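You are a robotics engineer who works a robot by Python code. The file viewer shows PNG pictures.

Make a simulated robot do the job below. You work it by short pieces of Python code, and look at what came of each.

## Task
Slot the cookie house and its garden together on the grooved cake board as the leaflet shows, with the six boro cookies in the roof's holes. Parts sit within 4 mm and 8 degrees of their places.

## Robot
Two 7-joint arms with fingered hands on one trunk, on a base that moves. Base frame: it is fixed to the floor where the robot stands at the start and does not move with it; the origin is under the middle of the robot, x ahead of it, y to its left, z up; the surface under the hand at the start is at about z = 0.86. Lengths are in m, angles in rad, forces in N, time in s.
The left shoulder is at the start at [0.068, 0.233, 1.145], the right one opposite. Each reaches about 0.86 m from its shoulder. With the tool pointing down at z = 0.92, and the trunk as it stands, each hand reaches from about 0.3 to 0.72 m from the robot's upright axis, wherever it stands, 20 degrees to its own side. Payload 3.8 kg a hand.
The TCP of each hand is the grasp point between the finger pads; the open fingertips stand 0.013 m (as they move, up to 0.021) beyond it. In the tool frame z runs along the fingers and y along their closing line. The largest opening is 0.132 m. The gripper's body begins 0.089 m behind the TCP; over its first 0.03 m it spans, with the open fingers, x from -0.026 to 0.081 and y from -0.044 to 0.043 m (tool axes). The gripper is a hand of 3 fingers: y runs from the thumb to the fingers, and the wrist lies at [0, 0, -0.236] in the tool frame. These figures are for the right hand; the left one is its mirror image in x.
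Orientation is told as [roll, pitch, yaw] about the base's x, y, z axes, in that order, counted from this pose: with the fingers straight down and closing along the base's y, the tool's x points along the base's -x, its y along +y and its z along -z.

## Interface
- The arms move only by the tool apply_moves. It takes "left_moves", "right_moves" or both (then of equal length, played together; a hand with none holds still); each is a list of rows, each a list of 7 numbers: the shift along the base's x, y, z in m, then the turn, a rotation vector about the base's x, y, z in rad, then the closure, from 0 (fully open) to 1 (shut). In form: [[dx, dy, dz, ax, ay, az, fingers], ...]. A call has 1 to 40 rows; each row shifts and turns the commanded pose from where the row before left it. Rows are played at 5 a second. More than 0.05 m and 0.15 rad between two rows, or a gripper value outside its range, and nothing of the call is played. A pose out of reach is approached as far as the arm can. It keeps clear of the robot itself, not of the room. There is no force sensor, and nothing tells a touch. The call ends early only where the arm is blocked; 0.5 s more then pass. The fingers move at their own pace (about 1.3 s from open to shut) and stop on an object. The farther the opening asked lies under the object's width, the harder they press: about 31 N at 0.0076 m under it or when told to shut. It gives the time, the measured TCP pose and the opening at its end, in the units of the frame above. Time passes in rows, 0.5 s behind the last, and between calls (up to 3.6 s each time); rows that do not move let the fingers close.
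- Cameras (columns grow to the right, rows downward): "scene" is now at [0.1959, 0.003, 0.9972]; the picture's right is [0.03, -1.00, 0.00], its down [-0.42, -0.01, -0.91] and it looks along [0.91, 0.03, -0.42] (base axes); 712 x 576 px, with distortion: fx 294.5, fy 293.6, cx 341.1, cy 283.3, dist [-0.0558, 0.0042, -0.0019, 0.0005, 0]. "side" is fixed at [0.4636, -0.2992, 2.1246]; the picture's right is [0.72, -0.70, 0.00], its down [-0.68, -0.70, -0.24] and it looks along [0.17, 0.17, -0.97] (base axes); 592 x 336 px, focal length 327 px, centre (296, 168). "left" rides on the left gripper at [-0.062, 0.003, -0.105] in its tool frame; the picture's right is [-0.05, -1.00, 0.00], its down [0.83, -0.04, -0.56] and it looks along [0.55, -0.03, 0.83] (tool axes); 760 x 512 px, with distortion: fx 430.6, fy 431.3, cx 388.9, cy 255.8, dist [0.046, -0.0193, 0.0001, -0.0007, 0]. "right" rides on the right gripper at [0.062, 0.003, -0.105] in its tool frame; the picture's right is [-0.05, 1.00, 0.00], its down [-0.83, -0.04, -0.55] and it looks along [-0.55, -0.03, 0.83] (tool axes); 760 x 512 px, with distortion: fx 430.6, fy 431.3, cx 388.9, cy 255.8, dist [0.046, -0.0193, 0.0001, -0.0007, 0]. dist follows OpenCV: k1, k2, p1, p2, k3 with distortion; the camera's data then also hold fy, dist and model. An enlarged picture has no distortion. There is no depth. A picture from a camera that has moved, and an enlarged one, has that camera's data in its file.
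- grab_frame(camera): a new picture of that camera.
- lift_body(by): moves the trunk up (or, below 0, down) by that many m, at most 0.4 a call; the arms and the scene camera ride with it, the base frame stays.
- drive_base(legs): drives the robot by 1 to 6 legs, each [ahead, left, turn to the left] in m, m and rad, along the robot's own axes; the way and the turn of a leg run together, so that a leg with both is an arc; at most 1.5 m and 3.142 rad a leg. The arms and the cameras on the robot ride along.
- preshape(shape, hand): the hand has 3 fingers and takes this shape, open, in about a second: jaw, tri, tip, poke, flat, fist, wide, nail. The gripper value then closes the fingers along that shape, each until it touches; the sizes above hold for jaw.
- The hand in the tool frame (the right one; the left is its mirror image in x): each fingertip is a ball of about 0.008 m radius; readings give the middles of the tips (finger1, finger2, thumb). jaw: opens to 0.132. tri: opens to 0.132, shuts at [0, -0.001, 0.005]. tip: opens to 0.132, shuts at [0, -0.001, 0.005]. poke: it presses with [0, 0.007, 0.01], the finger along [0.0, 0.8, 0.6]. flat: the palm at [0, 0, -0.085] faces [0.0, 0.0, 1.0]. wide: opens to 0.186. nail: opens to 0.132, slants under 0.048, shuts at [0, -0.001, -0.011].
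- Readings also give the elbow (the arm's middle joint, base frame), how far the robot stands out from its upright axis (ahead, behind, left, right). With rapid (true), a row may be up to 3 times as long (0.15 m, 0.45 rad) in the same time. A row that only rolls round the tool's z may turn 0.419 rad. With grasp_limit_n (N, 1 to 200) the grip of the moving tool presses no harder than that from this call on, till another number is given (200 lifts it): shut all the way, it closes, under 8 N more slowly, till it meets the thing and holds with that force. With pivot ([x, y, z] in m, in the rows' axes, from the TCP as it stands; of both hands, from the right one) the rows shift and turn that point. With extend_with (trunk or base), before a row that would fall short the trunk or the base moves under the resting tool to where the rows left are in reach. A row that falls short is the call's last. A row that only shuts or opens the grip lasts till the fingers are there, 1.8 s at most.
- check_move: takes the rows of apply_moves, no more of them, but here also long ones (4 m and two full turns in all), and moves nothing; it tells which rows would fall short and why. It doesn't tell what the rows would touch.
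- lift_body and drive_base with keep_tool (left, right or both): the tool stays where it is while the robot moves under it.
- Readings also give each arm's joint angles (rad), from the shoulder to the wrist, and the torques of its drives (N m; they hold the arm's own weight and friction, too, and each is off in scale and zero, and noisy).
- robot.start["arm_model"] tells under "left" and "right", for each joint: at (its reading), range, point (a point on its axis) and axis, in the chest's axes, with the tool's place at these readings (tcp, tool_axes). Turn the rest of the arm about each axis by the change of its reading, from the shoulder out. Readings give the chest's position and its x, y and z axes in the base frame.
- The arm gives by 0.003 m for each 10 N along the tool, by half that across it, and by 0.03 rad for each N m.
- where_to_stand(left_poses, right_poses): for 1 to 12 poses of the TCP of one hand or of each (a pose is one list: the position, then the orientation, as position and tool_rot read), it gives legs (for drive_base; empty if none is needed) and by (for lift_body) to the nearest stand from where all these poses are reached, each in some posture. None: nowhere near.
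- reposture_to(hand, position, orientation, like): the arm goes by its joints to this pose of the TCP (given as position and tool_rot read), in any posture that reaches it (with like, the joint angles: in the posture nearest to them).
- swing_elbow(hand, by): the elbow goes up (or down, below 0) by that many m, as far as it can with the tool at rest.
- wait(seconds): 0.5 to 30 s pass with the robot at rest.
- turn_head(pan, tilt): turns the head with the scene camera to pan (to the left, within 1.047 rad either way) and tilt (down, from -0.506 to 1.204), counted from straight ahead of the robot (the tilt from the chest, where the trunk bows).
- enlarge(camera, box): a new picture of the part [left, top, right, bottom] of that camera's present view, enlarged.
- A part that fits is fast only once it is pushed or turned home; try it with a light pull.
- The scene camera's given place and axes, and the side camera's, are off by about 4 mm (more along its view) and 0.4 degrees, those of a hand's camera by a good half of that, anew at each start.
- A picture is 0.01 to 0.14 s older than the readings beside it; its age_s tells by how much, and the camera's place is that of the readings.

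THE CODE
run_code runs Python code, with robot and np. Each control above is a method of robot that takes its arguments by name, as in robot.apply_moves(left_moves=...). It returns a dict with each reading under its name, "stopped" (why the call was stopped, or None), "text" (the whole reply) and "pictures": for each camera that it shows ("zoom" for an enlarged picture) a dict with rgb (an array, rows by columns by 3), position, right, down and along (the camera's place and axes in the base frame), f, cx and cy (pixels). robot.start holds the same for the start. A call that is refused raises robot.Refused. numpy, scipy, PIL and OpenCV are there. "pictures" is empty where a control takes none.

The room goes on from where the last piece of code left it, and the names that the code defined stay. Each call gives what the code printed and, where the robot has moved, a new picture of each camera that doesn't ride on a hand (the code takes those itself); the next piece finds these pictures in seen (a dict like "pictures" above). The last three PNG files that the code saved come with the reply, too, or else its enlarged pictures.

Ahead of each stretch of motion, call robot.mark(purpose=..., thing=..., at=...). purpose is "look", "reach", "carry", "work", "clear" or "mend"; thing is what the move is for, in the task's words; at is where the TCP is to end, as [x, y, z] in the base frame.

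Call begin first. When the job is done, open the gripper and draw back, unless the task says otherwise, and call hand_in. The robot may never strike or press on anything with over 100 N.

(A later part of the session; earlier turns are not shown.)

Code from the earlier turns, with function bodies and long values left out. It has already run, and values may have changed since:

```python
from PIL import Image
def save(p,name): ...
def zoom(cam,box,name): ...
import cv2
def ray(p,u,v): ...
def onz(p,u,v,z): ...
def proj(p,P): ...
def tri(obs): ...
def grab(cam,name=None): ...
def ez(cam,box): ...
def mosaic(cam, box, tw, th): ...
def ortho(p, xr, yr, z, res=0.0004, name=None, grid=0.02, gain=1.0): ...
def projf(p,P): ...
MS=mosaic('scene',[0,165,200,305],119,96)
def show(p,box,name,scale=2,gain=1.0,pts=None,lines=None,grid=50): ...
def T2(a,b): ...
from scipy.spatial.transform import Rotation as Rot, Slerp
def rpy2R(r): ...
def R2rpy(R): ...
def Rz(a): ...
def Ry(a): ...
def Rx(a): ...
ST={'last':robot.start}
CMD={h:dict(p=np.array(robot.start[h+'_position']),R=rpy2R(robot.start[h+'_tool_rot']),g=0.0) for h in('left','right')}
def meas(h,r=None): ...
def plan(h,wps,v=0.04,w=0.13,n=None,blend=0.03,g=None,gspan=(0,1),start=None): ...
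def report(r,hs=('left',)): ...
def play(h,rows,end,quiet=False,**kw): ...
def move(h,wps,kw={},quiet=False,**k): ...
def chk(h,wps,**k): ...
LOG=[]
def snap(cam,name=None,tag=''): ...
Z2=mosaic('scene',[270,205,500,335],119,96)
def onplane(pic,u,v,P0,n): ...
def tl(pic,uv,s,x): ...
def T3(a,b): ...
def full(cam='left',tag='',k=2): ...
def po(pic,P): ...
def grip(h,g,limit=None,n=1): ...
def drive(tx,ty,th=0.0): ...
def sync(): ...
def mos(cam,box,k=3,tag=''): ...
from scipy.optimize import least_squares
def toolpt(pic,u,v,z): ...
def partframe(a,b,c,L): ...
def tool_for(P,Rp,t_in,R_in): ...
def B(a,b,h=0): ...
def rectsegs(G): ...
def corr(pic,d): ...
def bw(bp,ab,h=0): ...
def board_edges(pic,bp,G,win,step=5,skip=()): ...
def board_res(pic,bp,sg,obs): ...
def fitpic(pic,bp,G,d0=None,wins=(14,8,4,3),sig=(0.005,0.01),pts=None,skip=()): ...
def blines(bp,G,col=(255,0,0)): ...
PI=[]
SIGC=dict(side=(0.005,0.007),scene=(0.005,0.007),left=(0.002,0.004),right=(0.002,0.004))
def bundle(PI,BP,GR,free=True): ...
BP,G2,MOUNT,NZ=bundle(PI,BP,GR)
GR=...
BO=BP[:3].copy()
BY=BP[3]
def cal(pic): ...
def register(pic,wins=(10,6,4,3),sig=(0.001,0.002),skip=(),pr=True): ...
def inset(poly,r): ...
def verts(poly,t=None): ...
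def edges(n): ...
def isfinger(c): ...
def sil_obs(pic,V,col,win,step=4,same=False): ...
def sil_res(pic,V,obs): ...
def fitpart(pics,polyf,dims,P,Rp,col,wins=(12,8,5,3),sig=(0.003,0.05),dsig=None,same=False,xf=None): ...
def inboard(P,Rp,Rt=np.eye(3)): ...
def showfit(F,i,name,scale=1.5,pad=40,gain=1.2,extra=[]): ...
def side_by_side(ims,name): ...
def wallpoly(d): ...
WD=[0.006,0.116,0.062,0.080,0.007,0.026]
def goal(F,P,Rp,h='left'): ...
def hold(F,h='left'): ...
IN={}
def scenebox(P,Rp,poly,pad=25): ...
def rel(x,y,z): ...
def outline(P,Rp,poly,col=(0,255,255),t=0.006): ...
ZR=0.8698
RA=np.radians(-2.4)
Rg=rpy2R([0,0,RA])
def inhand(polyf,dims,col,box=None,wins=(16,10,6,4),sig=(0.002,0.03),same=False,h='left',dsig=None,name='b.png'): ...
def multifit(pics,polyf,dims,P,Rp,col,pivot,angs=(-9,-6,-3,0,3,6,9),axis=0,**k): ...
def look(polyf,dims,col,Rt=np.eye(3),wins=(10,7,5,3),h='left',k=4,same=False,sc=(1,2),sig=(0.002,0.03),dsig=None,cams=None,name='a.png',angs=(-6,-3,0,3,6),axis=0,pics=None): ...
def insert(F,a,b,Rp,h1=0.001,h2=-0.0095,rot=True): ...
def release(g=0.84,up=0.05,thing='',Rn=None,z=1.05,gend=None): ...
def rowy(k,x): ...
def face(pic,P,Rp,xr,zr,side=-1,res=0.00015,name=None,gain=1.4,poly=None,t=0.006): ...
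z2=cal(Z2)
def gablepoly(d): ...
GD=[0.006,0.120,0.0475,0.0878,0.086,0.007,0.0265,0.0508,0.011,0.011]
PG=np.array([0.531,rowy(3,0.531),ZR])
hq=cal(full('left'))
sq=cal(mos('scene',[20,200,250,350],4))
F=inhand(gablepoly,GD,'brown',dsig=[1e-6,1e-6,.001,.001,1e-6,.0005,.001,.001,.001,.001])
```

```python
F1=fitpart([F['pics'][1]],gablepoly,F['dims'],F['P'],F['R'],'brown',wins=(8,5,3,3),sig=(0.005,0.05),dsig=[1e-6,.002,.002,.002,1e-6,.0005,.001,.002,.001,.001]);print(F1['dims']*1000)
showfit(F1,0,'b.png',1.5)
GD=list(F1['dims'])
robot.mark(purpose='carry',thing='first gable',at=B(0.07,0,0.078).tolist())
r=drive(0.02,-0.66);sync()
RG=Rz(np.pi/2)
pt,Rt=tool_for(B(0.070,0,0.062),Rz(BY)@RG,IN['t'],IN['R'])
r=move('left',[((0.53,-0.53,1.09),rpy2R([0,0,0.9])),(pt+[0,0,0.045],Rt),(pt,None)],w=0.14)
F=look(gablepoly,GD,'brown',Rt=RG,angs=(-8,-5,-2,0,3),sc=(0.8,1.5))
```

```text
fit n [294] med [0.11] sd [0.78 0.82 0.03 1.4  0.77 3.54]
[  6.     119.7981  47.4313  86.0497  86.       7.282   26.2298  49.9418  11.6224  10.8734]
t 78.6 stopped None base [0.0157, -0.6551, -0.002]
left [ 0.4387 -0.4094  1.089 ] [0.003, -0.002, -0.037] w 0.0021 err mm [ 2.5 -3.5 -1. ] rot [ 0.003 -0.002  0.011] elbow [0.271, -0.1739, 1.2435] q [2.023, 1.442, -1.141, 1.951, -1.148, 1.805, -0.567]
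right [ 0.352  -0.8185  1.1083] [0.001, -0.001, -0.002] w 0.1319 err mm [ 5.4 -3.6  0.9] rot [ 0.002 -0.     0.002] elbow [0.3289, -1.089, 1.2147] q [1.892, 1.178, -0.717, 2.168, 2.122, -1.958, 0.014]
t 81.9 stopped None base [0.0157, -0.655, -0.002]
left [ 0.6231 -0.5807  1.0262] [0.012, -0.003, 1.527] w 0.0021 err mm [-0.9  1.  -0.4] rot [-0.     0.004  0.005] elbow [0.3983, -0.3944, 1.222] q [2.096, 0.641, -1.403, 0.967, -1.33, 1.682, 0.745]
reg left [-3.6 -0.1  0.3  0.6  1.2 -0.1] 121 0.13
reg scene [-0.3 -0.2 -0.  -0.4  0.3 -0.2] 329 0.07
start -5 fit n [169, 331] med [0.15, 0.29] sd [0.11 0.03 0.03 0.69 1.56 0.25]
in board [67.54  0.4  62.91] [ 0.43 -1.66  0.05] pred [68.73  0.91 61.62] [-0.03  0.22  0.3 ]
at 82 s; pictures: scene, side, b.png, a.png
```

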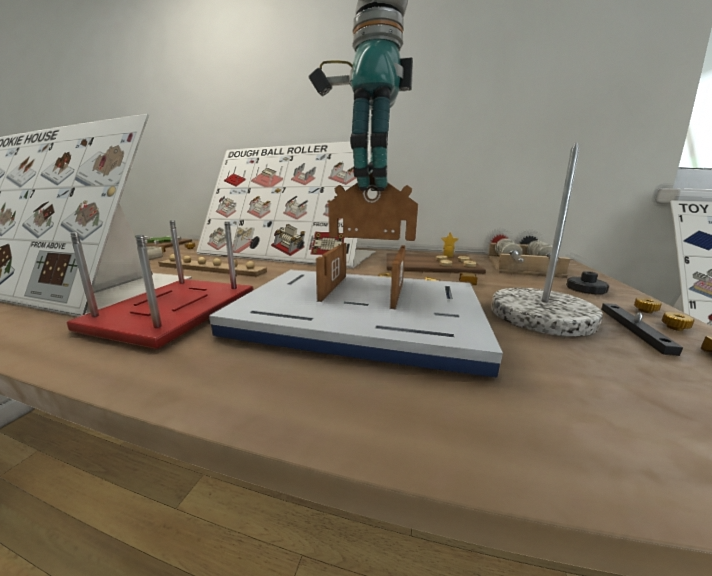

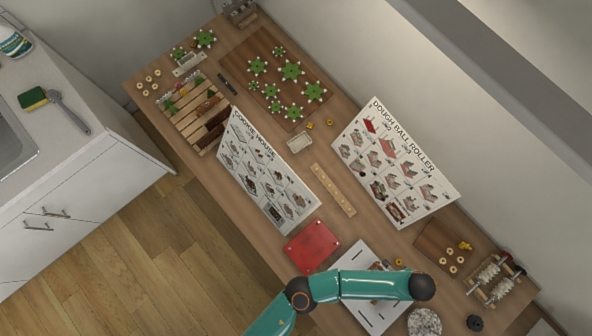

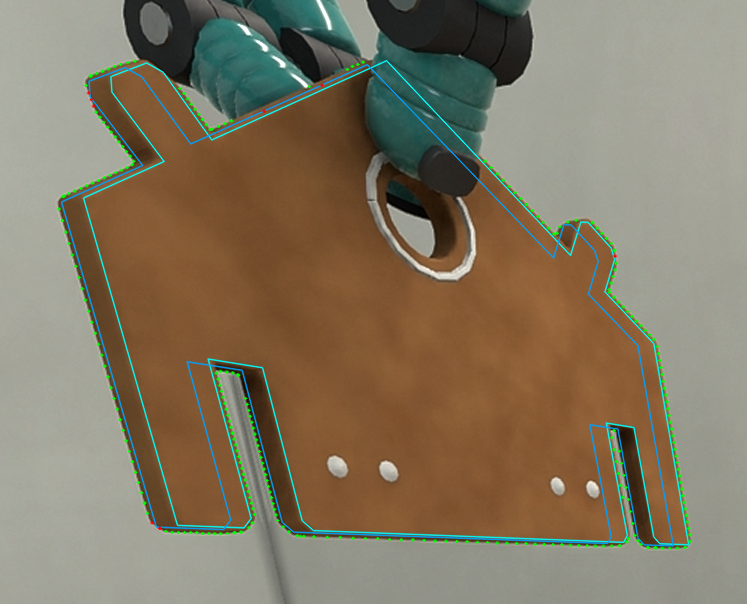

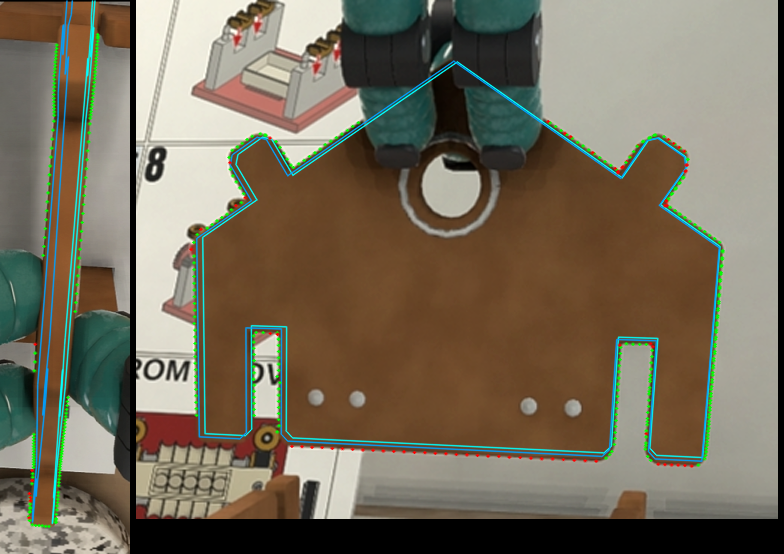

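```python
def rebundle(extra=()):
    global BP,MOUNT,BO,BY
    Q=[dict(pic=q,obs=q['obs']) for q in LOG if 'obs' in q and len(q['obs'])>60]
    hs=[q for q in Q if q['pic']['cam']!='scene'];ss=[q for q in Q if q['pic']['cam']=='scene'][-4:]
    Q=[PI[0]]+hs+ss
    cams=sorted({q['pic']['cam'] for q in Q});sg=rectsegs(GR);nc=len(cams);SN=np.repeat([0.0005,0.0015],3)
    # each picture's own best pose and its information, then a small linear-ish joint fit
    def f(x):
        bp=x[:4];M=dict(zip(cams,x[4:4+6*nc].reshape(nc,6)));N=x[4+6*nc:].reshape(-1,6);r=[]
        for q,nz in zip(Q,N): r.append(board_res(corr(q['pic'],M[q['pic']['cam']]+nz),bp,sg,q['obs'][::2])/0.4)
        for c in cams: r.append(M[c]/np.repeat(SIGC[c],3))
        r.append((N/SN).ravel());return np.concatenate(r)
    x0=np.r_[BP,np.concatenate([MOUNT.get(c,np.zeros(6)) for c in cams]),np.zeros(6*len(Q))]
    s=least_squares(f,x0,x_scale=0.001,loss='soft_l1',f_scale=2,max_nfev=15);x=s.x
    BP=x[:4];BO=BP[:3].copy();BY=BP[3];MOUNT.update(dict(zip(cams,x[4:4+6*nc].reshape(nc,6))))
    print('board',BP,np.degrees(BY));print({k:(v*1000).round(1) for k,v in MOUNT.items()});print('noise rms',np.sqrt((x[4+6*nc:].reshape(-1,6)**2).mean(0))*1000)
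RR=full('right');rq=register(RR,wins=(16,10,6,4),sig=(0.003,0.005))
show(rq,[700,0,1488,800],'a.png',scale=1,lines=blines(BP,GR)+outline(F['P'],F['R'],gablepoly(GD)))
hraw=[q for q in LOG if q['cam']=='left'][-1];hq=register(hraw,wins=(16,10,6,4),sig=(0.003,0.003))
show(hq,[0,0,1488,800],'b.png',scale=0.8,lines=blines(BP,GR)+outline(B(.03,.043,-.01),Rz(BY),wallpoly(WD))+outline(B(.03,-.043,-.01),Rz(BY),wallpoly(WD)))
rebundle()
```

```text
reg right [-1.7 -3.6  0.6  4.   1.6  2. ] 149 0.09
reg left [-3.7 -0.1  0.3  0.6  1.2 -0. ] 121 0.12
board [ 0.5572 -0.5751  0.888  -0.0514] -2.9440545202736055
{'left': array([-1. ,  0.3, -3. , -2. , -0.2, -3.2]), 'scene': array([-4.5,  0.6,  9.4, -0.7, -1.8, -1.1]), 'side': array([-2. , -1.7,  0.6, -0. ,  3.6, -1.6]), 'right': array([-0.1, -0.6,  0.6,  3.5,  1.7, -0.2])}
noise rms [0.3152 0.2674 0.2977 0.5753 0.7405 0.7961]
at 82 s; pictures: a.png, b.png
```

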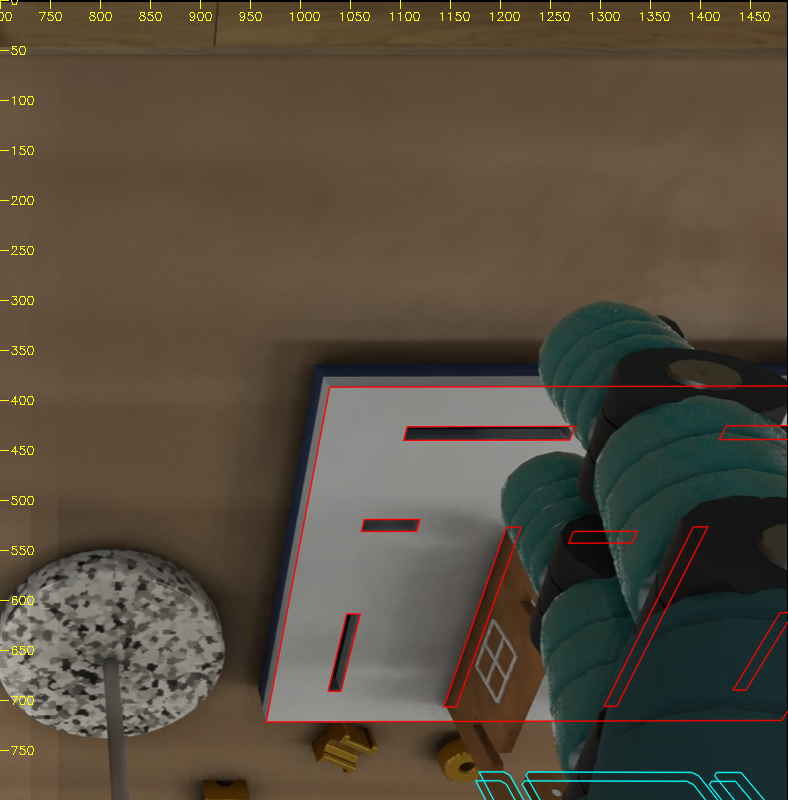

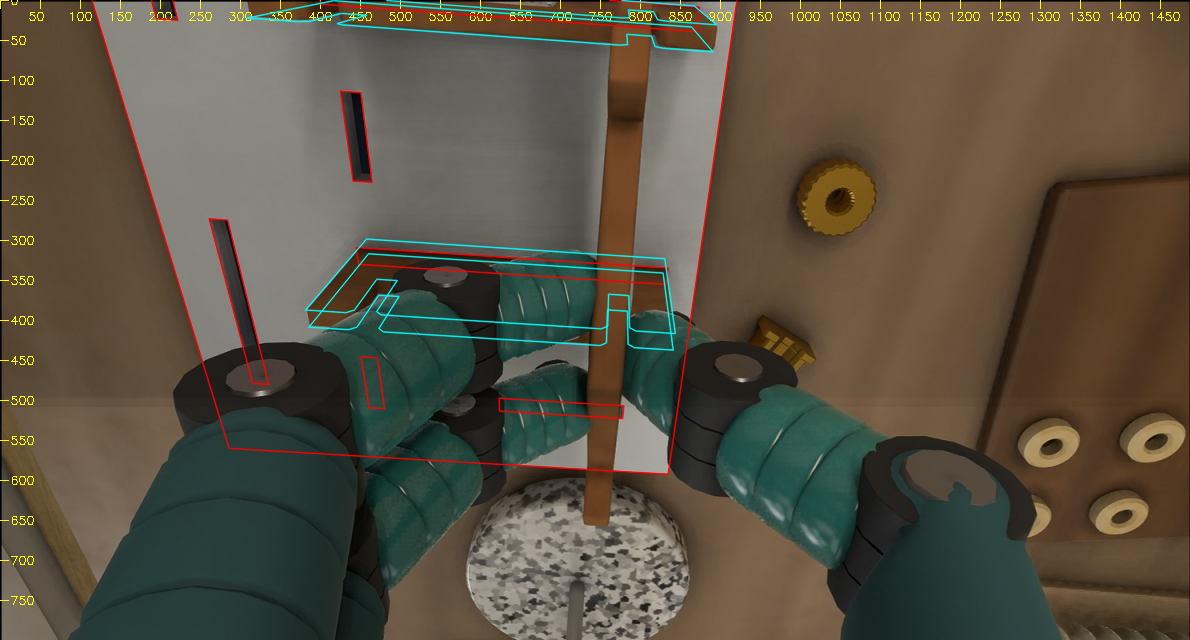

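```python
M0=dict(left=np.array([0.001,0.0008,-0.0007,-0.0027,-0.0022,-0.0019]),scene=np.array([-0.0039,0.0029,0.0076,-0.0008,0.0002,-0.0004]))
def cal0(pic): return corr(pic,M0[pic['cam']])
sraw=[q for q in LOG if q['cam']=='scene'][-1]
RR2=mos('right',[480,170,752,504],4)
pics=[register(hraw,sig=(0.002,0.002)),register(RR2,sig=(0.002,0.002)),register(sraw)]
P=B(0.0675,0.0004,0.063)
F=multifit(pics,gablepoly,GD,P,Rz(BY)@RG,'brown',P+[0,0,0.075],(-6,-3,0,3,6),0,wins=(10,7,5,3),sig=(0.002,0.03),dsig=[1e-6,.0005,.001,.001,1e-6,.0005,.001,.001,.001,.001])
print(inboard(F['P'],F['R'],RG),F['dims']*1000)
side_by_side([showfit(F,0,None,0.8),showfit(F,1,None,1),showfit(F,2,None,1.5)],'a.png')
```

```text
reg left [ 0.3 -0.2  0.2  0.1  0.4 -0.2] 121 0.13
reg right [-0.4 -0.3  0.2  0.1  1.1  0.4] 198 0.07
reg scene [-0.2 -0.1  0.1 -0.4  0.3 -0.1] 329 0.07
start -3 fit n [178, 103, 325] med [0.13, 0.15, 0.16] sd [0.05 0.02 0.03 0.55 0.77 0.23]
(array([67.63,  0.44, 62.44]), array([ 0.38, -1.75,  0.05])) [  5.9999 119.8543  47.8729  86.7225  86.       7.3459  26.4733  49.9752  11.7892  10.9422]
at 82 s; pictures: a.png
```

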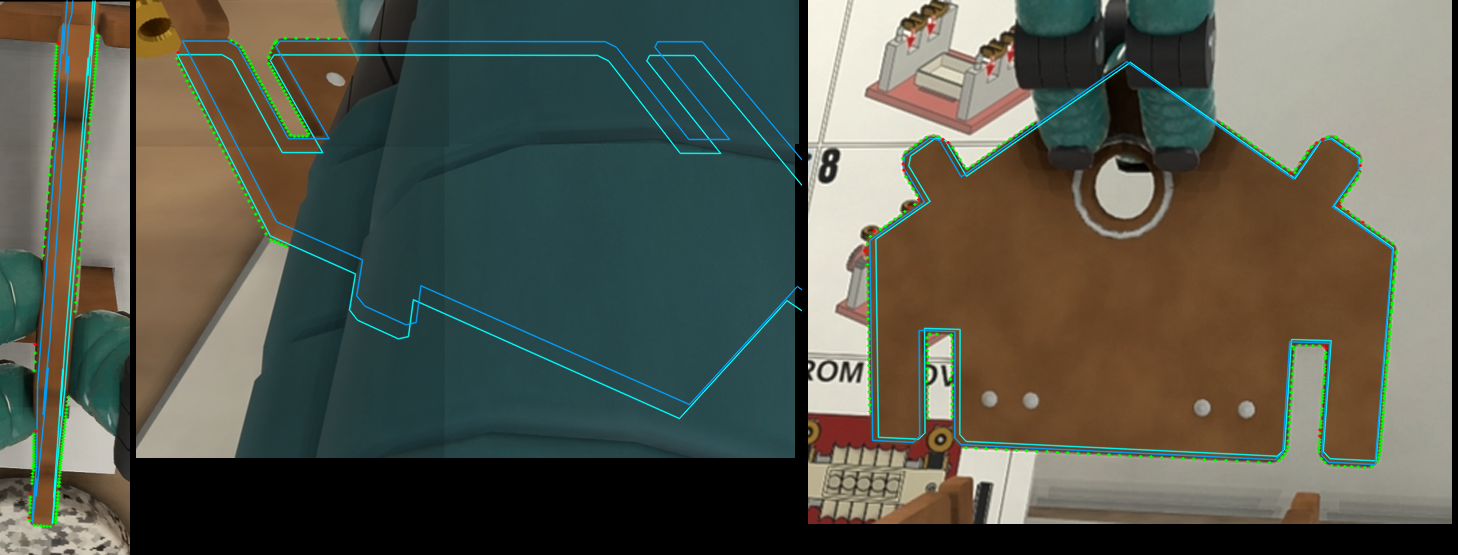

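```python
GD=list(F['dims']);hold(F)
for b in(0.043,-0.043):
    W_=fitpart(pics,wallpoly,WD,B(0.03,b,-0.01),Rz(BY),'brown',wins=(6,4,3),sig=(0.0005,0.01));print(inboard(W_['P'],W_['R']))
def look3(polyf,dims,col,Rt=np.eye(3),angs=(-3,0,3),sc=(0.7,1,1.2),rbox=[480,170,752,504],right=True,**k):
    p,R=meas('left');P=p+R@IN['t'];Rp=R@IN['R']
    pics=[register(full('left'),sig=(0.002,0.002))]+([register(mos('right',rbox,4),sig=(0.002,0.002))] if right else [])+[register(mos('scene',scenebox(P,Rp,polyf(dims)),4))]
    k.setdefault('wins',(10,7,5,3));k.setdefault('sig',(0.002,0.03));ax=k.pop('axis',0)
    F=multifit(pics,polyf,dims,P,Rp,col,p+R@[0,0,0.004],angs,ax,**k)
    print('in board',*inboard(F['P'],F['R'],Rt),'pred',*inboard(P,Rp,Rt))
    sc=sc if right else (sc[0],sc[2])
    side_by_side([showfit(F,i,None,sc[i]) for i in range(len(pics))],'a.png');hold(F);return F
p1,Rt=goal(F,B(0.0697,0,0.055),Rz(BY)@RG)
r=move('left',[(p1,Rt),(p1-[0,0,0.024],None)],v=0.008,w=0.02,blend=0.002)
F=look3(gablepoly,GD,'brown',RG)
```

```text
fit n [95, 0, 73] med [0.15, None, 0.29] sd [0.07 0.07 0.06 1.26 1.28 0.33]
(array([ 30.48,  43.22, -10.11]), array([ 0.05, -0.06, -0.04]))
fit n [61, 55, 62] med [0.25, 0.27, 0.14] sd [0.06 0.06 0.05 1.31 1.37 0.48]
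(array([ 30.02, -42.93, -10.1 ]), array([-0.04, -0.01, -0.02]))
t 83.7 stopped None base [0.0157, -0.655, -0.002]
left [ 0.628  -0.5802  0.9955] [0.042, 0.003, 1.529] w 0.0021 err mm [-0.4  1.7  0.4] rot [0.    0.003 0.008] elbow [0.4005, -0.3996, 1.209] q [2.051, 0.607, -1.414, 0.916, -1.335, 1.662, 0.714]
reg left [ 2.  -0.  -0.5 -0.   0.2  1.5] 134 0.16
reg right [-0.5 -0.2  0.3  0.2  1.3  0.5] 199 0.07
reg scene [ 0.  -0.1  0.1 -0.2 -0.1  0. ] 329 0.07
start 0 fit n [177, 77, 249] med [0.13, 0.23, 0.2] sd [0.06 0.03 0.02 0.53 0.93 0.22]
in board [70.38  0.1  31.87] [ 0.15 -0.21  0.07] pred [70.22  0.71 31.72] [ 0.03 -0.04  0.16]
at 84 s; pictures: scene, side, a.png
```

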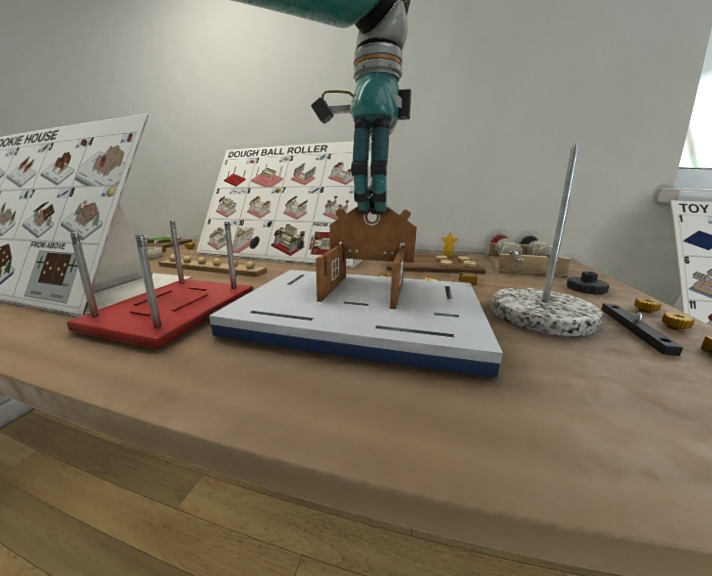

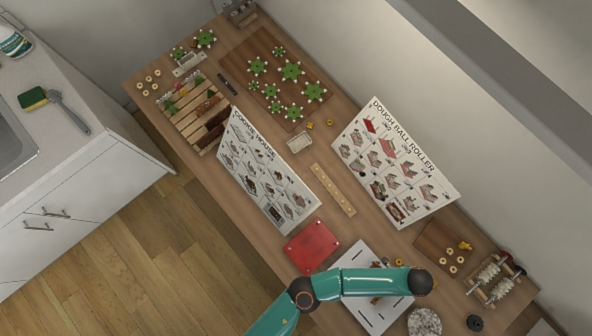

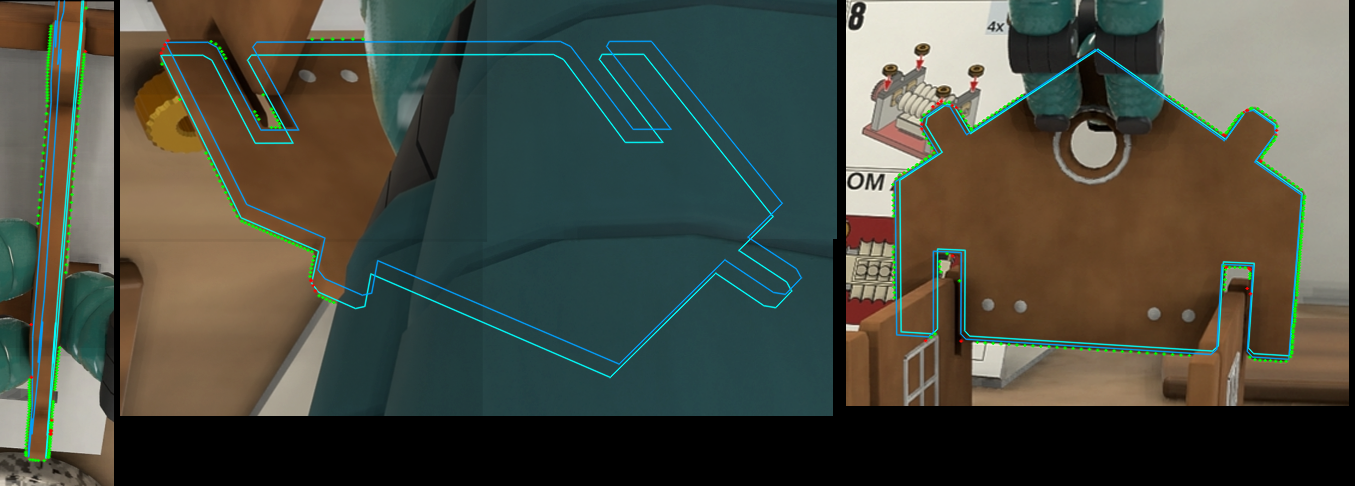

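```python
p1,Rt=goal(F,B(0.0702,0.0001,0.0005),F['R'])
r=move('left',[(p1,None)],v=0.006)
F=look3(gablepoly,GD,'brown',RG,angs=(0,),sc=(0.5,0.6,1))
```

```text
t 85.4 stopped None base [0.0157, -0.655, -0.002]
left [ 0.6271 -0.5795  0.9637] [0.044, 0.002, 1.53] w 0.0021 err mm [-1.1  2.3 -0.1] rot [0.001 0.005 0.009] elbow [0.403, -0.3948, 1.193] q [2.004, 0.607, -1.426, 0.949, -1.354, 1.609, 0.728]
reg left [ 1.8  1.3 -0.  -0.4 -1.4 -0.2] 176 0.17
reg right [-0.5 -0.2  0.2  0.1  1.2  0.4] 197 0.06
reg scene [-0.  -0.   0.  -0.  -0.1 -0.2] 322 0.06
start 0 fit n [164, 57, 209] med [0.28, 1.12, 0.28] sd [0.03 0.03 0.03 0.73 0.53 0.27]
in board [71.38  0.19  0.13] [-0.03 -1.06  0.04] pred [69.29  0.83  0.07] [ 0.2  -0.1   0.12]
at 86 s; pictures: scene, side, a.png
```

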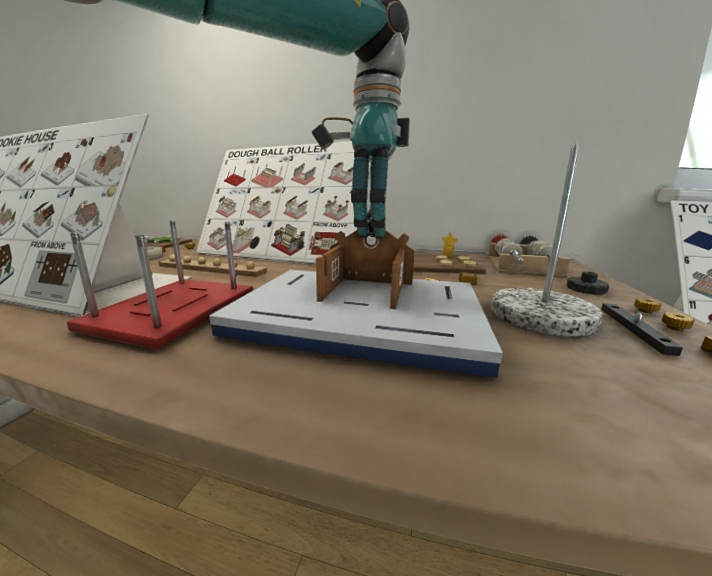

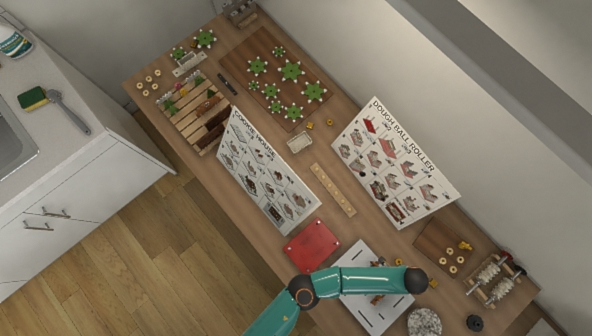

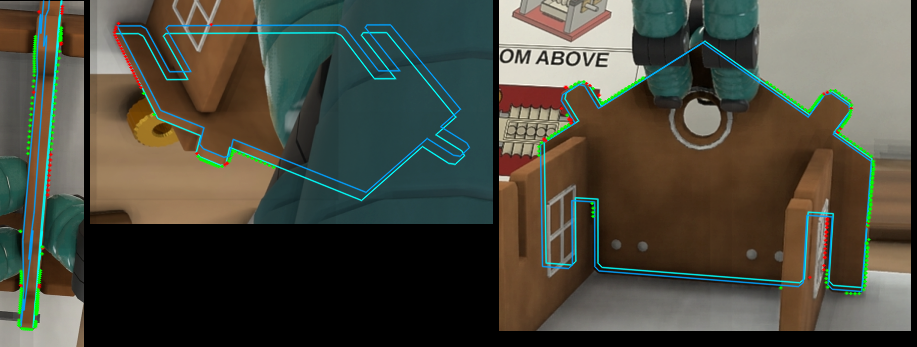

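```python
r=release(thing='first gable')
def torack(thing,x,y,zh,zg,Rg,g=0.905,stand=(0.05,0.0)):
    robot.mark(purpose='reach',thing=thing,at=[x,y,zg])
    r=drive(*stand);sync();p=CMD['left']['p']
    return move('left',[((p[0]+0.7*(x-p[0]),p[1]+0.75*(y-p[1]),max(1.04,zh+0.03)),Rg),((x,y,zh+0.03),None),((x,y,zh),None)],g=g,gspan=(0,0.5))
ZR=0.869
PG=np.array([0.600,rowy(4,0.600),ZR])
r=torack('second gable',0.600,PG[1]+0.0015,0.99,0.947,Rg)
hq=cal0(full('left'));sq=cal0(mos('scene',[20,200,250,350],4))
F=fitpart([hq],gablepoly,GD,PG,Rz(RA),'brown',sig=(0.002,0.01),wins=(12,8,5,3),same=True)
print(F['P'],np.degrees(Rot.from_matrix(F['R']).as_rotvec()))
side_by_side([showfit(F,0,None,0.7,pad=300),face(sq,F['P'],F['R'],(-0.07,0.07),(0,0.1),poly=gablepoly(GD),res=0.00025)],'a.png');
```

```text
t 86.8 stopped None base [0.0157, -0.655, -0.002]
left [ 0.6271 -0.5794  0.9636] [0.044, 0.002, 1.53] w 0.0194 err mm [-1.1  2.4 -0.2] rot [0.001 0.005 0.009] elbow [0.4036, -0.3933, 1.1953] q [2.002, 0.607, -1.426, 0.949, -1.354, 1.609, 0.728]
[[-0.0122, 0.0182, 0.0048], [0.0118, 0.0175, 0.0053], [-0.0002, -0.019, 0.0052]]
t 90.6 stopped None base [0.0157, -0.655, -0.002]
left [ 0.4359 -0.4057  1.05  ] [0.002, -0.004, -0.034] w 0.0198 err mm [-0.3  0.1  0. ] rot [ 0.002 -0.004  0.008] elbow [0.2621, -0.167, 1.2332] q [1.932, 1.471, -1.166, 2.028, -1.206, 1.71, -0.562]
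t 96.9 stopped None base [0.0465, 0.0036, 0.006]
left [0.4675 0.2557 1.0506] [0.001, -0.001, -0.029] w 0.0198 err mm [ 2.5 -0.4  0.6] rot [ 0.001 -0.001  0.005] elbow [0.298, 0.4921, 1.2343] q [1.932, 1.471, -1.166, 2.028, -1.206, 1.712, -0.56]
right [ 0.3843 -0.1606  1.1078] [0.001, -0.001, 0.0] w 0.1319 err mm [ 0.2 -3.4 -0.5] rot [ 0.002  0.    -0.004] elbow [0.3593, -0.4326, 1.2189] q [1.88, 1.176, -0.723, 2.171, 2.115, -1.953, 0.01]
t 98.8 stopped None base [0.0465, 0.0038, 0.006]
left [0.5998 0.35   0.9893] [0.002, -0.004, -0.037] w 0.0123 err mm [-0.2  0.9 -0.7] rot [ 0.002 -0.004  0.005] elbow [0.3305, 0.4771, 1.1984] q [1.765, 1.326, -1.232, 1.454, -1.419, 1.648, -1.068]
fit n [186] med [0.31] sd [0.75 0.04 0.86 0.87 7.84 0.47]
[0.6012 0.3473 0.8697] [-0.0823  0.0141 -2.4491]
at 99 s; pictures: scene, side, a.png
```

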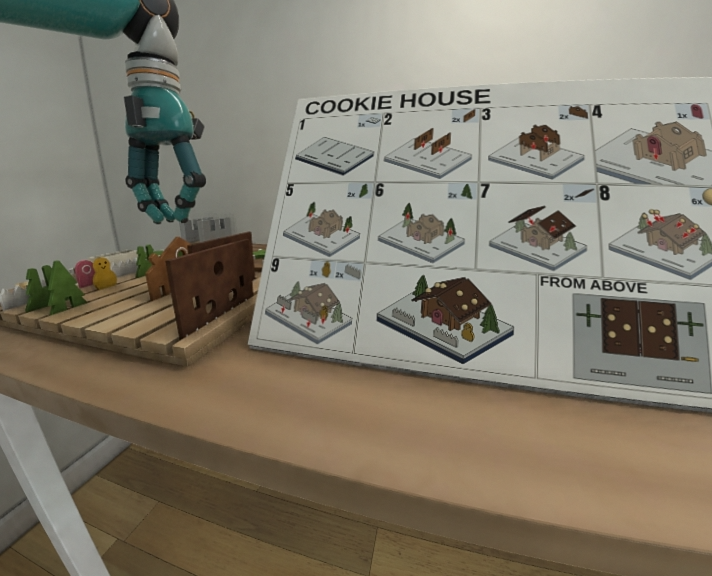

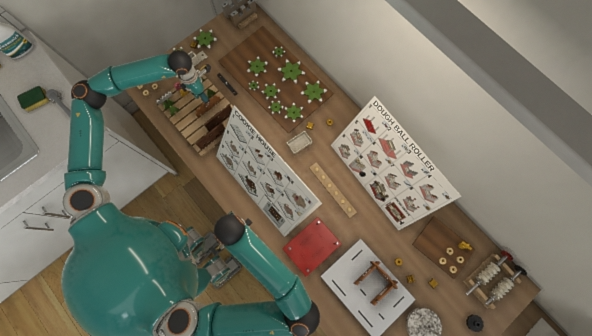

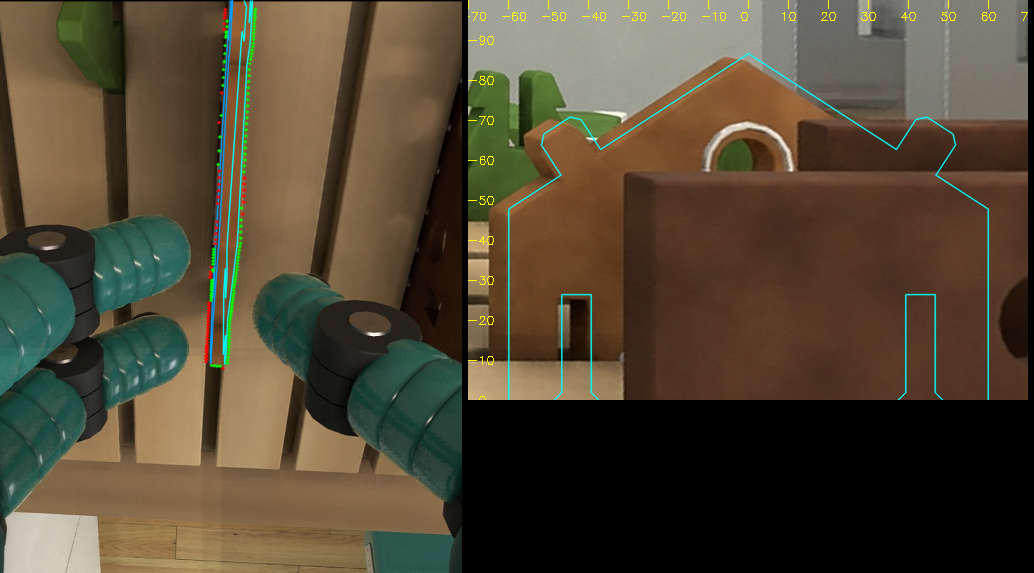

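```python
def togrip(F,off,Rt=None,h='left',v=0.02,g=None):
    """off: TCP in the part's frame; uses the same reading as the picture"""
    p,R=meas(h);want=F['P']+F['R']@np.array(off);d=want-p
    Rt=CMD[h]['R'] if Rt is None else Rt
    IN['t']=Rt.T@(F['P']-want);IN['R']=Rt.T@F['R']
    return move(h,[(CMD[h]['p']+d*[1,1,0.3],Rt),(CMD[h]['p']+d,None)],v=v,blend=0.005,g=g)
F['R']=Rz(RA);F['P'][2]=ZR
r=togrip(F,(0,0.0015,0.0775))
r=grip('left',1.0,20)
robot.mark(purpose='carry',thing='second gable',at=B(-0.01,0,0.078).tolist())
p=CMD['left']['p'];r=move('left',[((p[0],p[1],1.075),None),(rel(0.42,0.25,1.09),None)])
assert r['left_width']>0.001
r=drive(0.02,-0.66);sync()
F=inhand(gablepoly,GD,'brown',name=None)
pt,Rt=tool_for(B(-0.010,0,0.059),Rz(BY)@RG,IN['t'],IN['R'])
r=move('left',[((0.50,-0.52,1.09),rpy2R([0,0,0.9])),(pt+[0,0,0.045],Rt),(pt,None)],w=0.14)
F=look3(gablepoly,GD,'brown',RG,angs=(-8,-5,-2,0,3))
```

```text
t 100.2 stopped None base [0.0465, 0.0038, 0.006]
left [0.6022 0.3455 0.9459] [0.002, -0.002, -0.037] w 0.0123 err mm [ 0.7 -2.4 -1.3] rot [ 0.002 -0.002  0.005] elbow [0.3329, 0.4754, 1.1814] q [1.689, 1.309, -1.246, 1.473, -1.452, 1.564, -1.056]
t 101.4 stopped None base [0.0465, 0.0038, 0.006]
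left [0.6022 0.3459 0.9463] [0.0, -0.005, -0.037] w 0.0027 err mm [ 0.7 -2.  -0.9] rot [-0.    -0.005  0.005] elbow [0.3329, 0.4754, 1.1814] q [1.689, 1.311, -1.246, 1.473, -1.452, 1.564, -1.056]
[[-0.012, 0.008, 0.0052], [0.0118, 0.0079, 0.0052], [0.0001, -0.0094, 0.0025]]
t 103.8 stopped None base [0.0465, 0.0038, 0.006]
left [0.4665 0.2546 1.0893] [0.002, -0.006, -0.037] w 0.0027 err mm [ 1.5 -1.7 -0.7] rot [ 0.002 -0.006  0.005] elbow [0.2969, 0.4903, 1.2425] q [1.972, 1.456, -1.101, 1.974, -1.155, 1.808, -0.564]
t 109.9 stopped None base [0.0227, -0.6587, -0.004]
left [ 0.4374 -0.4098  1.0891] [0.004, -0.004, -0.039] w 0.0027 err mm [-6.3  0.6 -0.9] rot [ 0.004 -0.004  0.013] elbow [0.2705, -0.1746, 1.2422] q [1.97, 1.454, -1.101, 1.97, -1.155, 1.808, -0.567]
right [ 0.3554 -0.8238  1.1069] [0.003, -0.001, -0.004] w 0.1319 err mm [-3.4  2.7 -0.9] rot [ 0.004 -0.     0.002] elbow [0.3299, -1.0945, 1.2215] q [1.874, 1.176, -0.723, 2.171, 2.112, -1.951, 0.007]
fit n [308, 371] med [0.55, 0.48] sd [0.04 0.05 0.03 0.78 0.59 0.27]
in hand [ 0.2615 -0.7178 75.1431] [-0.87  0.48 -0.1 ]
t 113.4 stopped None base [0.0227, -0.6585, -0.004]
left [ 0.5489 -0.5744  1.0221] [0.015, -0.011, 1.529] w 0.0027 err mm [ 1.3  0.6 -0. ] rot [ 0.003 -0.     0.008] elbow [0.3857, -0.3299, 1.2351] q [2.079, 0.857, -1.379, 1.47, -1.293, 1.639, 1.031]
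reg left [ 1.2 -0.2 -0.1 -0.7 -0.6  0.1] 77 0.11
reg right [ 1.2 -0.2  0.4 -0.3  1.9  0.1] 188 0.07
reg scene [-0.1 -0.   0.1 -0.4  0.2 -0.3] 324 0.07
start -2 fit n [177, 0, 237] med [0.09, None, 0.17] sd [0.08 0.02 0.02 0.5  1.14 0.22]
in board [-7.3   2.42 59.16] [ 0.47 -1.14  0.24] pred [-8.69  0.85 58.97] [ 0.15 -0.01  0.46]
at 113 s; pictures: scene, side, a.png
```

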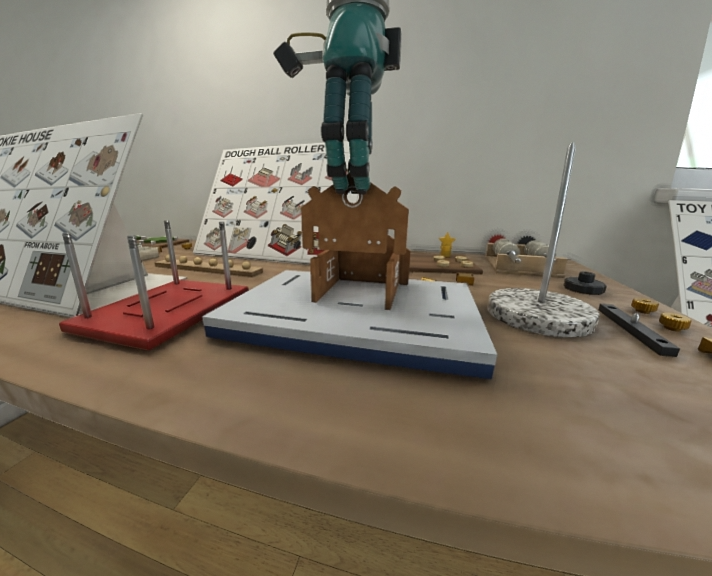

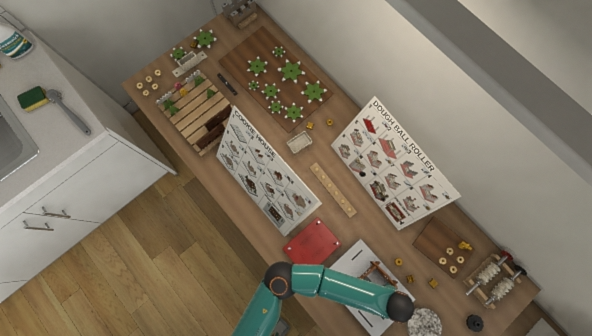

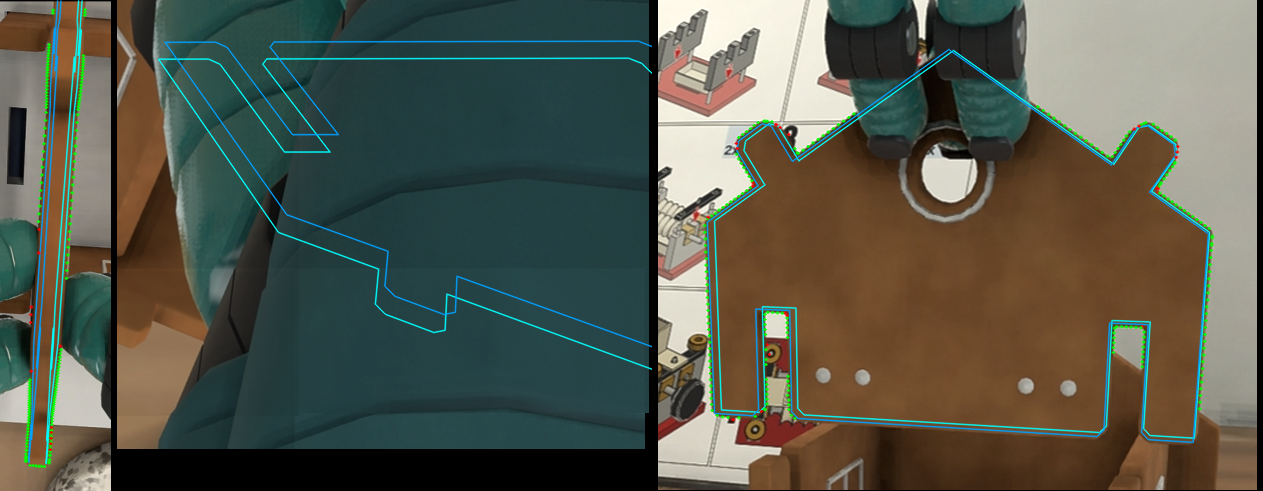

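```python
p1,Rt=goal(F,B(-0.0098,0.0001,0.055),Rz(BY)@RG)
r=move('left',[(p1,Rt),(p1-[0,0,0.024],None)],v=0.006,w=0.02,blend=0.001)
F=look3(gablepoly,GD,'brown',RG,right=False,sc=(0.5,1,1))
pb,rb=inboard(F['P'],F['R'],RG)
if abs(pb[0]+9.8)<1.0 and abs(pb[1])<1.0 and abs(rb).max()<1:
    p1,Rt=goal(F,B(-0.0098,0.0001,0.0005),F['R'])
    r=move('left',[(p1,None)],v=0.006)
    F=look3(gablepoly,GD,'brown',RG,angs=(0,),right=False,sc=(0.5,1,1))
```

```text
t 115.2 stopped None base [0.0227, -0.6585, -0.004]
left [ 0.5457 -0.5759  0.9943] [0.035, -0.006, 1.528] w 0.0027 err mm [-0.8  0.7  0.3] rot [ 0.006 -0.     0.011] elbow [0.3891, -0.3316, 1.2237] q [2.032, 0.848, -1.391, 1.48, -1.309, 1.604, 1.035]
reg left [ 1.5  1.3 -0.8  1.1 -0.2 -0.4] 89 0.13
reg scene [-0.  -0.1  0.1 -0.4  0.1 -0.1] 323 0.07
start 0 fit n [178, 205] med [0.09, 0.22] sd [0.08 0.03 0.02 0.55 1.18 0.22]
in board [-10.29   0.4   30.73] [0.07 0.09 0.2 ] pred [-11.91   0.37  31.35] [0.18 0.   0.19]
t 116.9 stopped None base [0.0227, -0.6585, -0.004]
left [ 0.548  -0.5767  0.9646] [0.035, -0.007, 1.527] w 0.0027 err mm [1.1 0.3 0.8] rot [ 0.007 -0.     0.01 ] elbow [0.39, -0.329, 1.2038] q [1.986, 0.838, -1.408, 1.496, -1.346, 1.557, 1.044]
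reg left [ 2.3  0.2  0.1  0.7 -1.4  0.4] 120 0.12
reg scene [ 0.   0.  -0.   0.  -0.1 -0.3] 306 0.07
start 0 fit n [164, 137] med [0.16, 0.32] sd [0.09 0.03 0.04 1.21 1.4  0.25]
in board [-8.94 -0.38  1.18] [0.06 0.07 0.09] pred [-7.95 -0.21  1.03] [0.13 0.09 0.15]
at 117 s; pictures: scene, side, a.png
```

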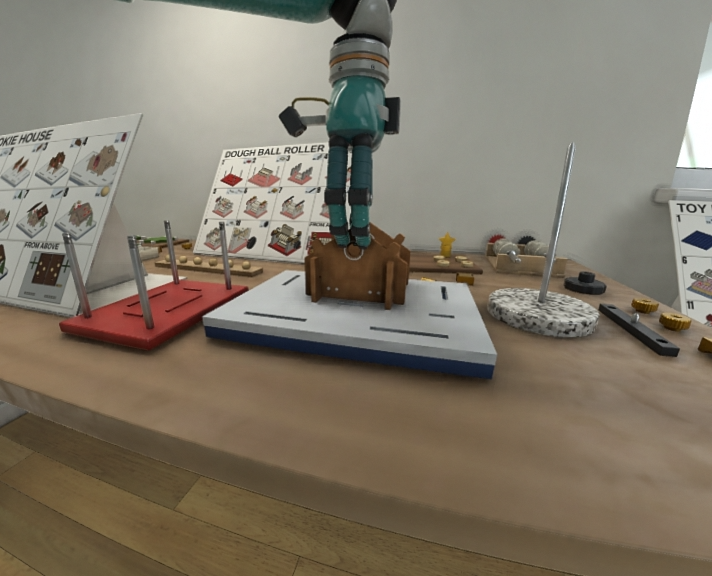

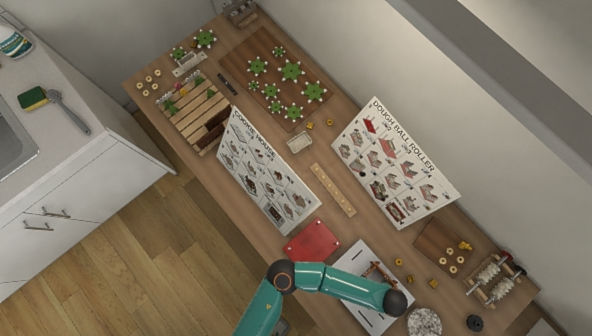

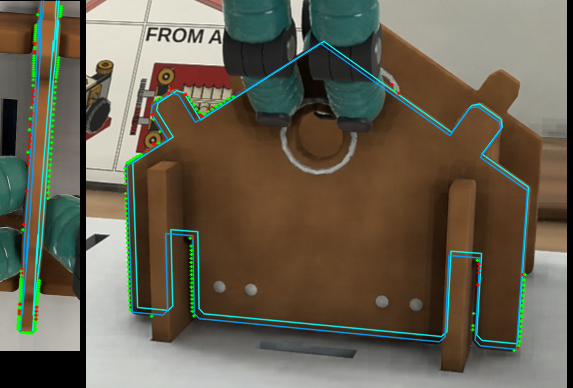

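```python
r=release(thing='second gable')
robot.mark(purpose='reach',thing='door',at=[0.572,0.503,0.905])
r=robot.preshape(shape='tip',hand='left');ST['last']=r;CMD['left']['g']=0.0
print(r['left_fingertips'],r['left_width'],r['left_shape'])
q=register(mos('scene',[280,210,430,330],4))
L=[]
for b in(0.043,-0.043): L+=outline(B(.03,b,-.01),Rz(BY),wallpoly(WD))[:1]
for a in(-0.0095,0.0705): L+=outline(B(a,0,0),Rz(BY)@RG,gablepoly(GD),(0,255,0))[1:]
side_by_side([show(q,[0,0,712,577],None,scale=1,gain=1.3,lines=L,grid=0),show(grab('left'),[0,0,760,512],None,scale=1,grid=0)],'a.png')
```

```text
t 118.2 stopped None base [0.0227, -0.6585, -0.004]
left [ 0.548  -0.5766  0.9648] [0.034, -0.004, 1.528] w 0.0202 err mm [1.1 0.4 1. ] rot [ 0.004 -0.001  0.011] elbow [0.39, -0.329, 1.2038] q [1.988, 0.838, -1.408, 1.496, -1.346, 1.557, 1.044]
[[-0.0124, 0.0178, 0.0047], [0.0115, 0.0181, 0.0056], [-0.0004, -0.0192, 0.0038]]
t 122.0 stopped None base [0.0227, -0.6586, -0.004]
left [ 0.4438 -0.4093  1.0496] [0.002, -0.004, -0.027] w 0.0204 err mm [ 0.1  0.9 -0.4] rot [ 0.002 -0.004  0.015] elbow [0.2711, -0.1701, 1.2296] q [1.908, 1.459, -1.138, 2.016, -1.218, 1.723, -0.559]
[[-0.0116, 0.0727, 0.0063], [0.0116, 0.0729, 0.0057], [-0.0001, -0.0735, 0.0048]] 0.1316 tip
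reg scene [-0.1  0.  -0.   0.1 -0.   0. ] 223 0.07
at 123 s; pictures: scene, side, a.png
```

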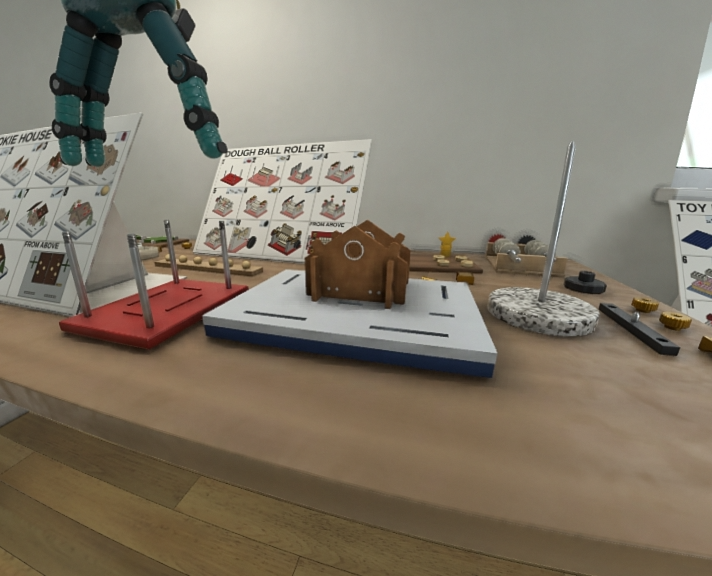

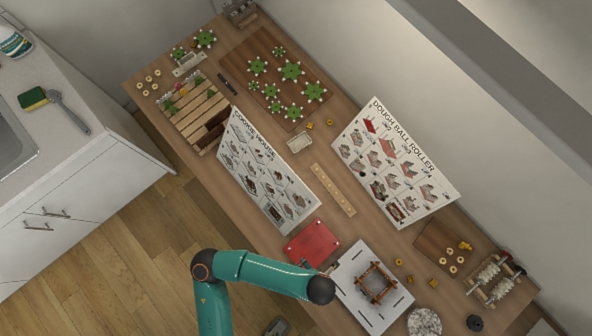

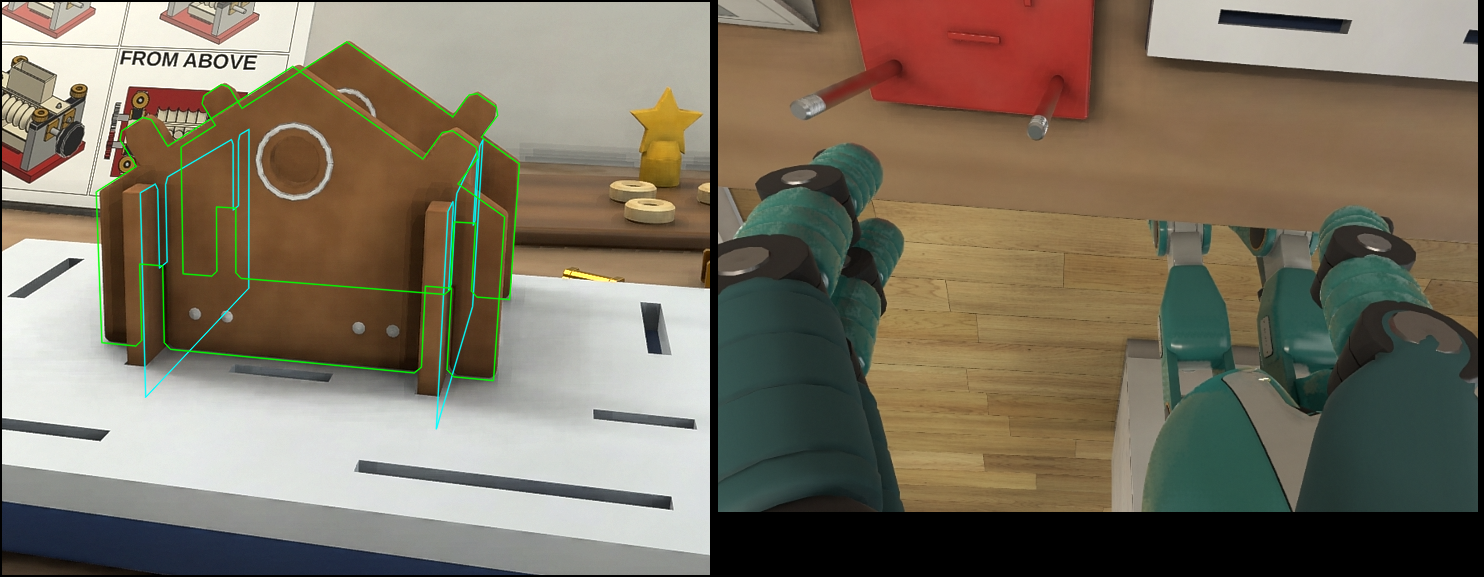

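```python
r=grip('left',0.727)
FT=cal0(mos('scene',[20,0,257,192],3));side_by_side([show(FT,[0,0,712,577],None,scale=0.8,gain=1.3,grid=0),show(grab('left'),[0,0,760,512],None,scale=0.9,grid=0)],'a.png')
r=drive(0.05,0.0);sync()
SR=cal0(mos('scene',[0,225,200,330],5));show(SR,[0,0,2000,2000],'b.png',scale=0.8,gain=1.4,grid=100);
```

```text
t 125.2 stopped None base [0.0227, -0.6585, -0.004]
left [ 0.4439 -0.4093  1.0497] [0.001, -0.005, -0.026] w 0.0344 err mm [ 0.2  0.9 -0.3] rot [ 0.001 -0.005  0.016] elbow [0.2711, -0.1701, 1.2296] q [1.908, 1.459, -1.14, 2.014, -1.218, 1.723, -0.555]
[[-0.0124, 0.0232, 0.0051], [0.0123, 0.0229, 0.0049], [-0.0002, -0.0261, 0.0032]]
t 131.5 stopped None base [0.046, 0.0059, 0.004]
left [0.4688 0.2515 1.0491] [0.002, -0.005, -0.02] w 0.0358 err mm [ 3.8 -6.1 -0.9] rot [ 0.002 -0.005  0.014] elbow [0.2929, 0.4874, 1.234] q [1.909, 1.459, -1.138, 2.014, -1.218, 1.723, -0.557]
right [ 0.3817 -0.1636  1.1074] [-0.001, -0.001, 0.003] w 0.1319 err mm [ 1.7 -6.9  0.5] rot [-0.    -0.     0.001] elbow [0.359, -0.4327, 1.2219] q [1.881, 1.176, -0.721, 2.169, 2.115, -1.955, 0.01]
at 131 s; pictures: scene, side, a.png, b.png
```

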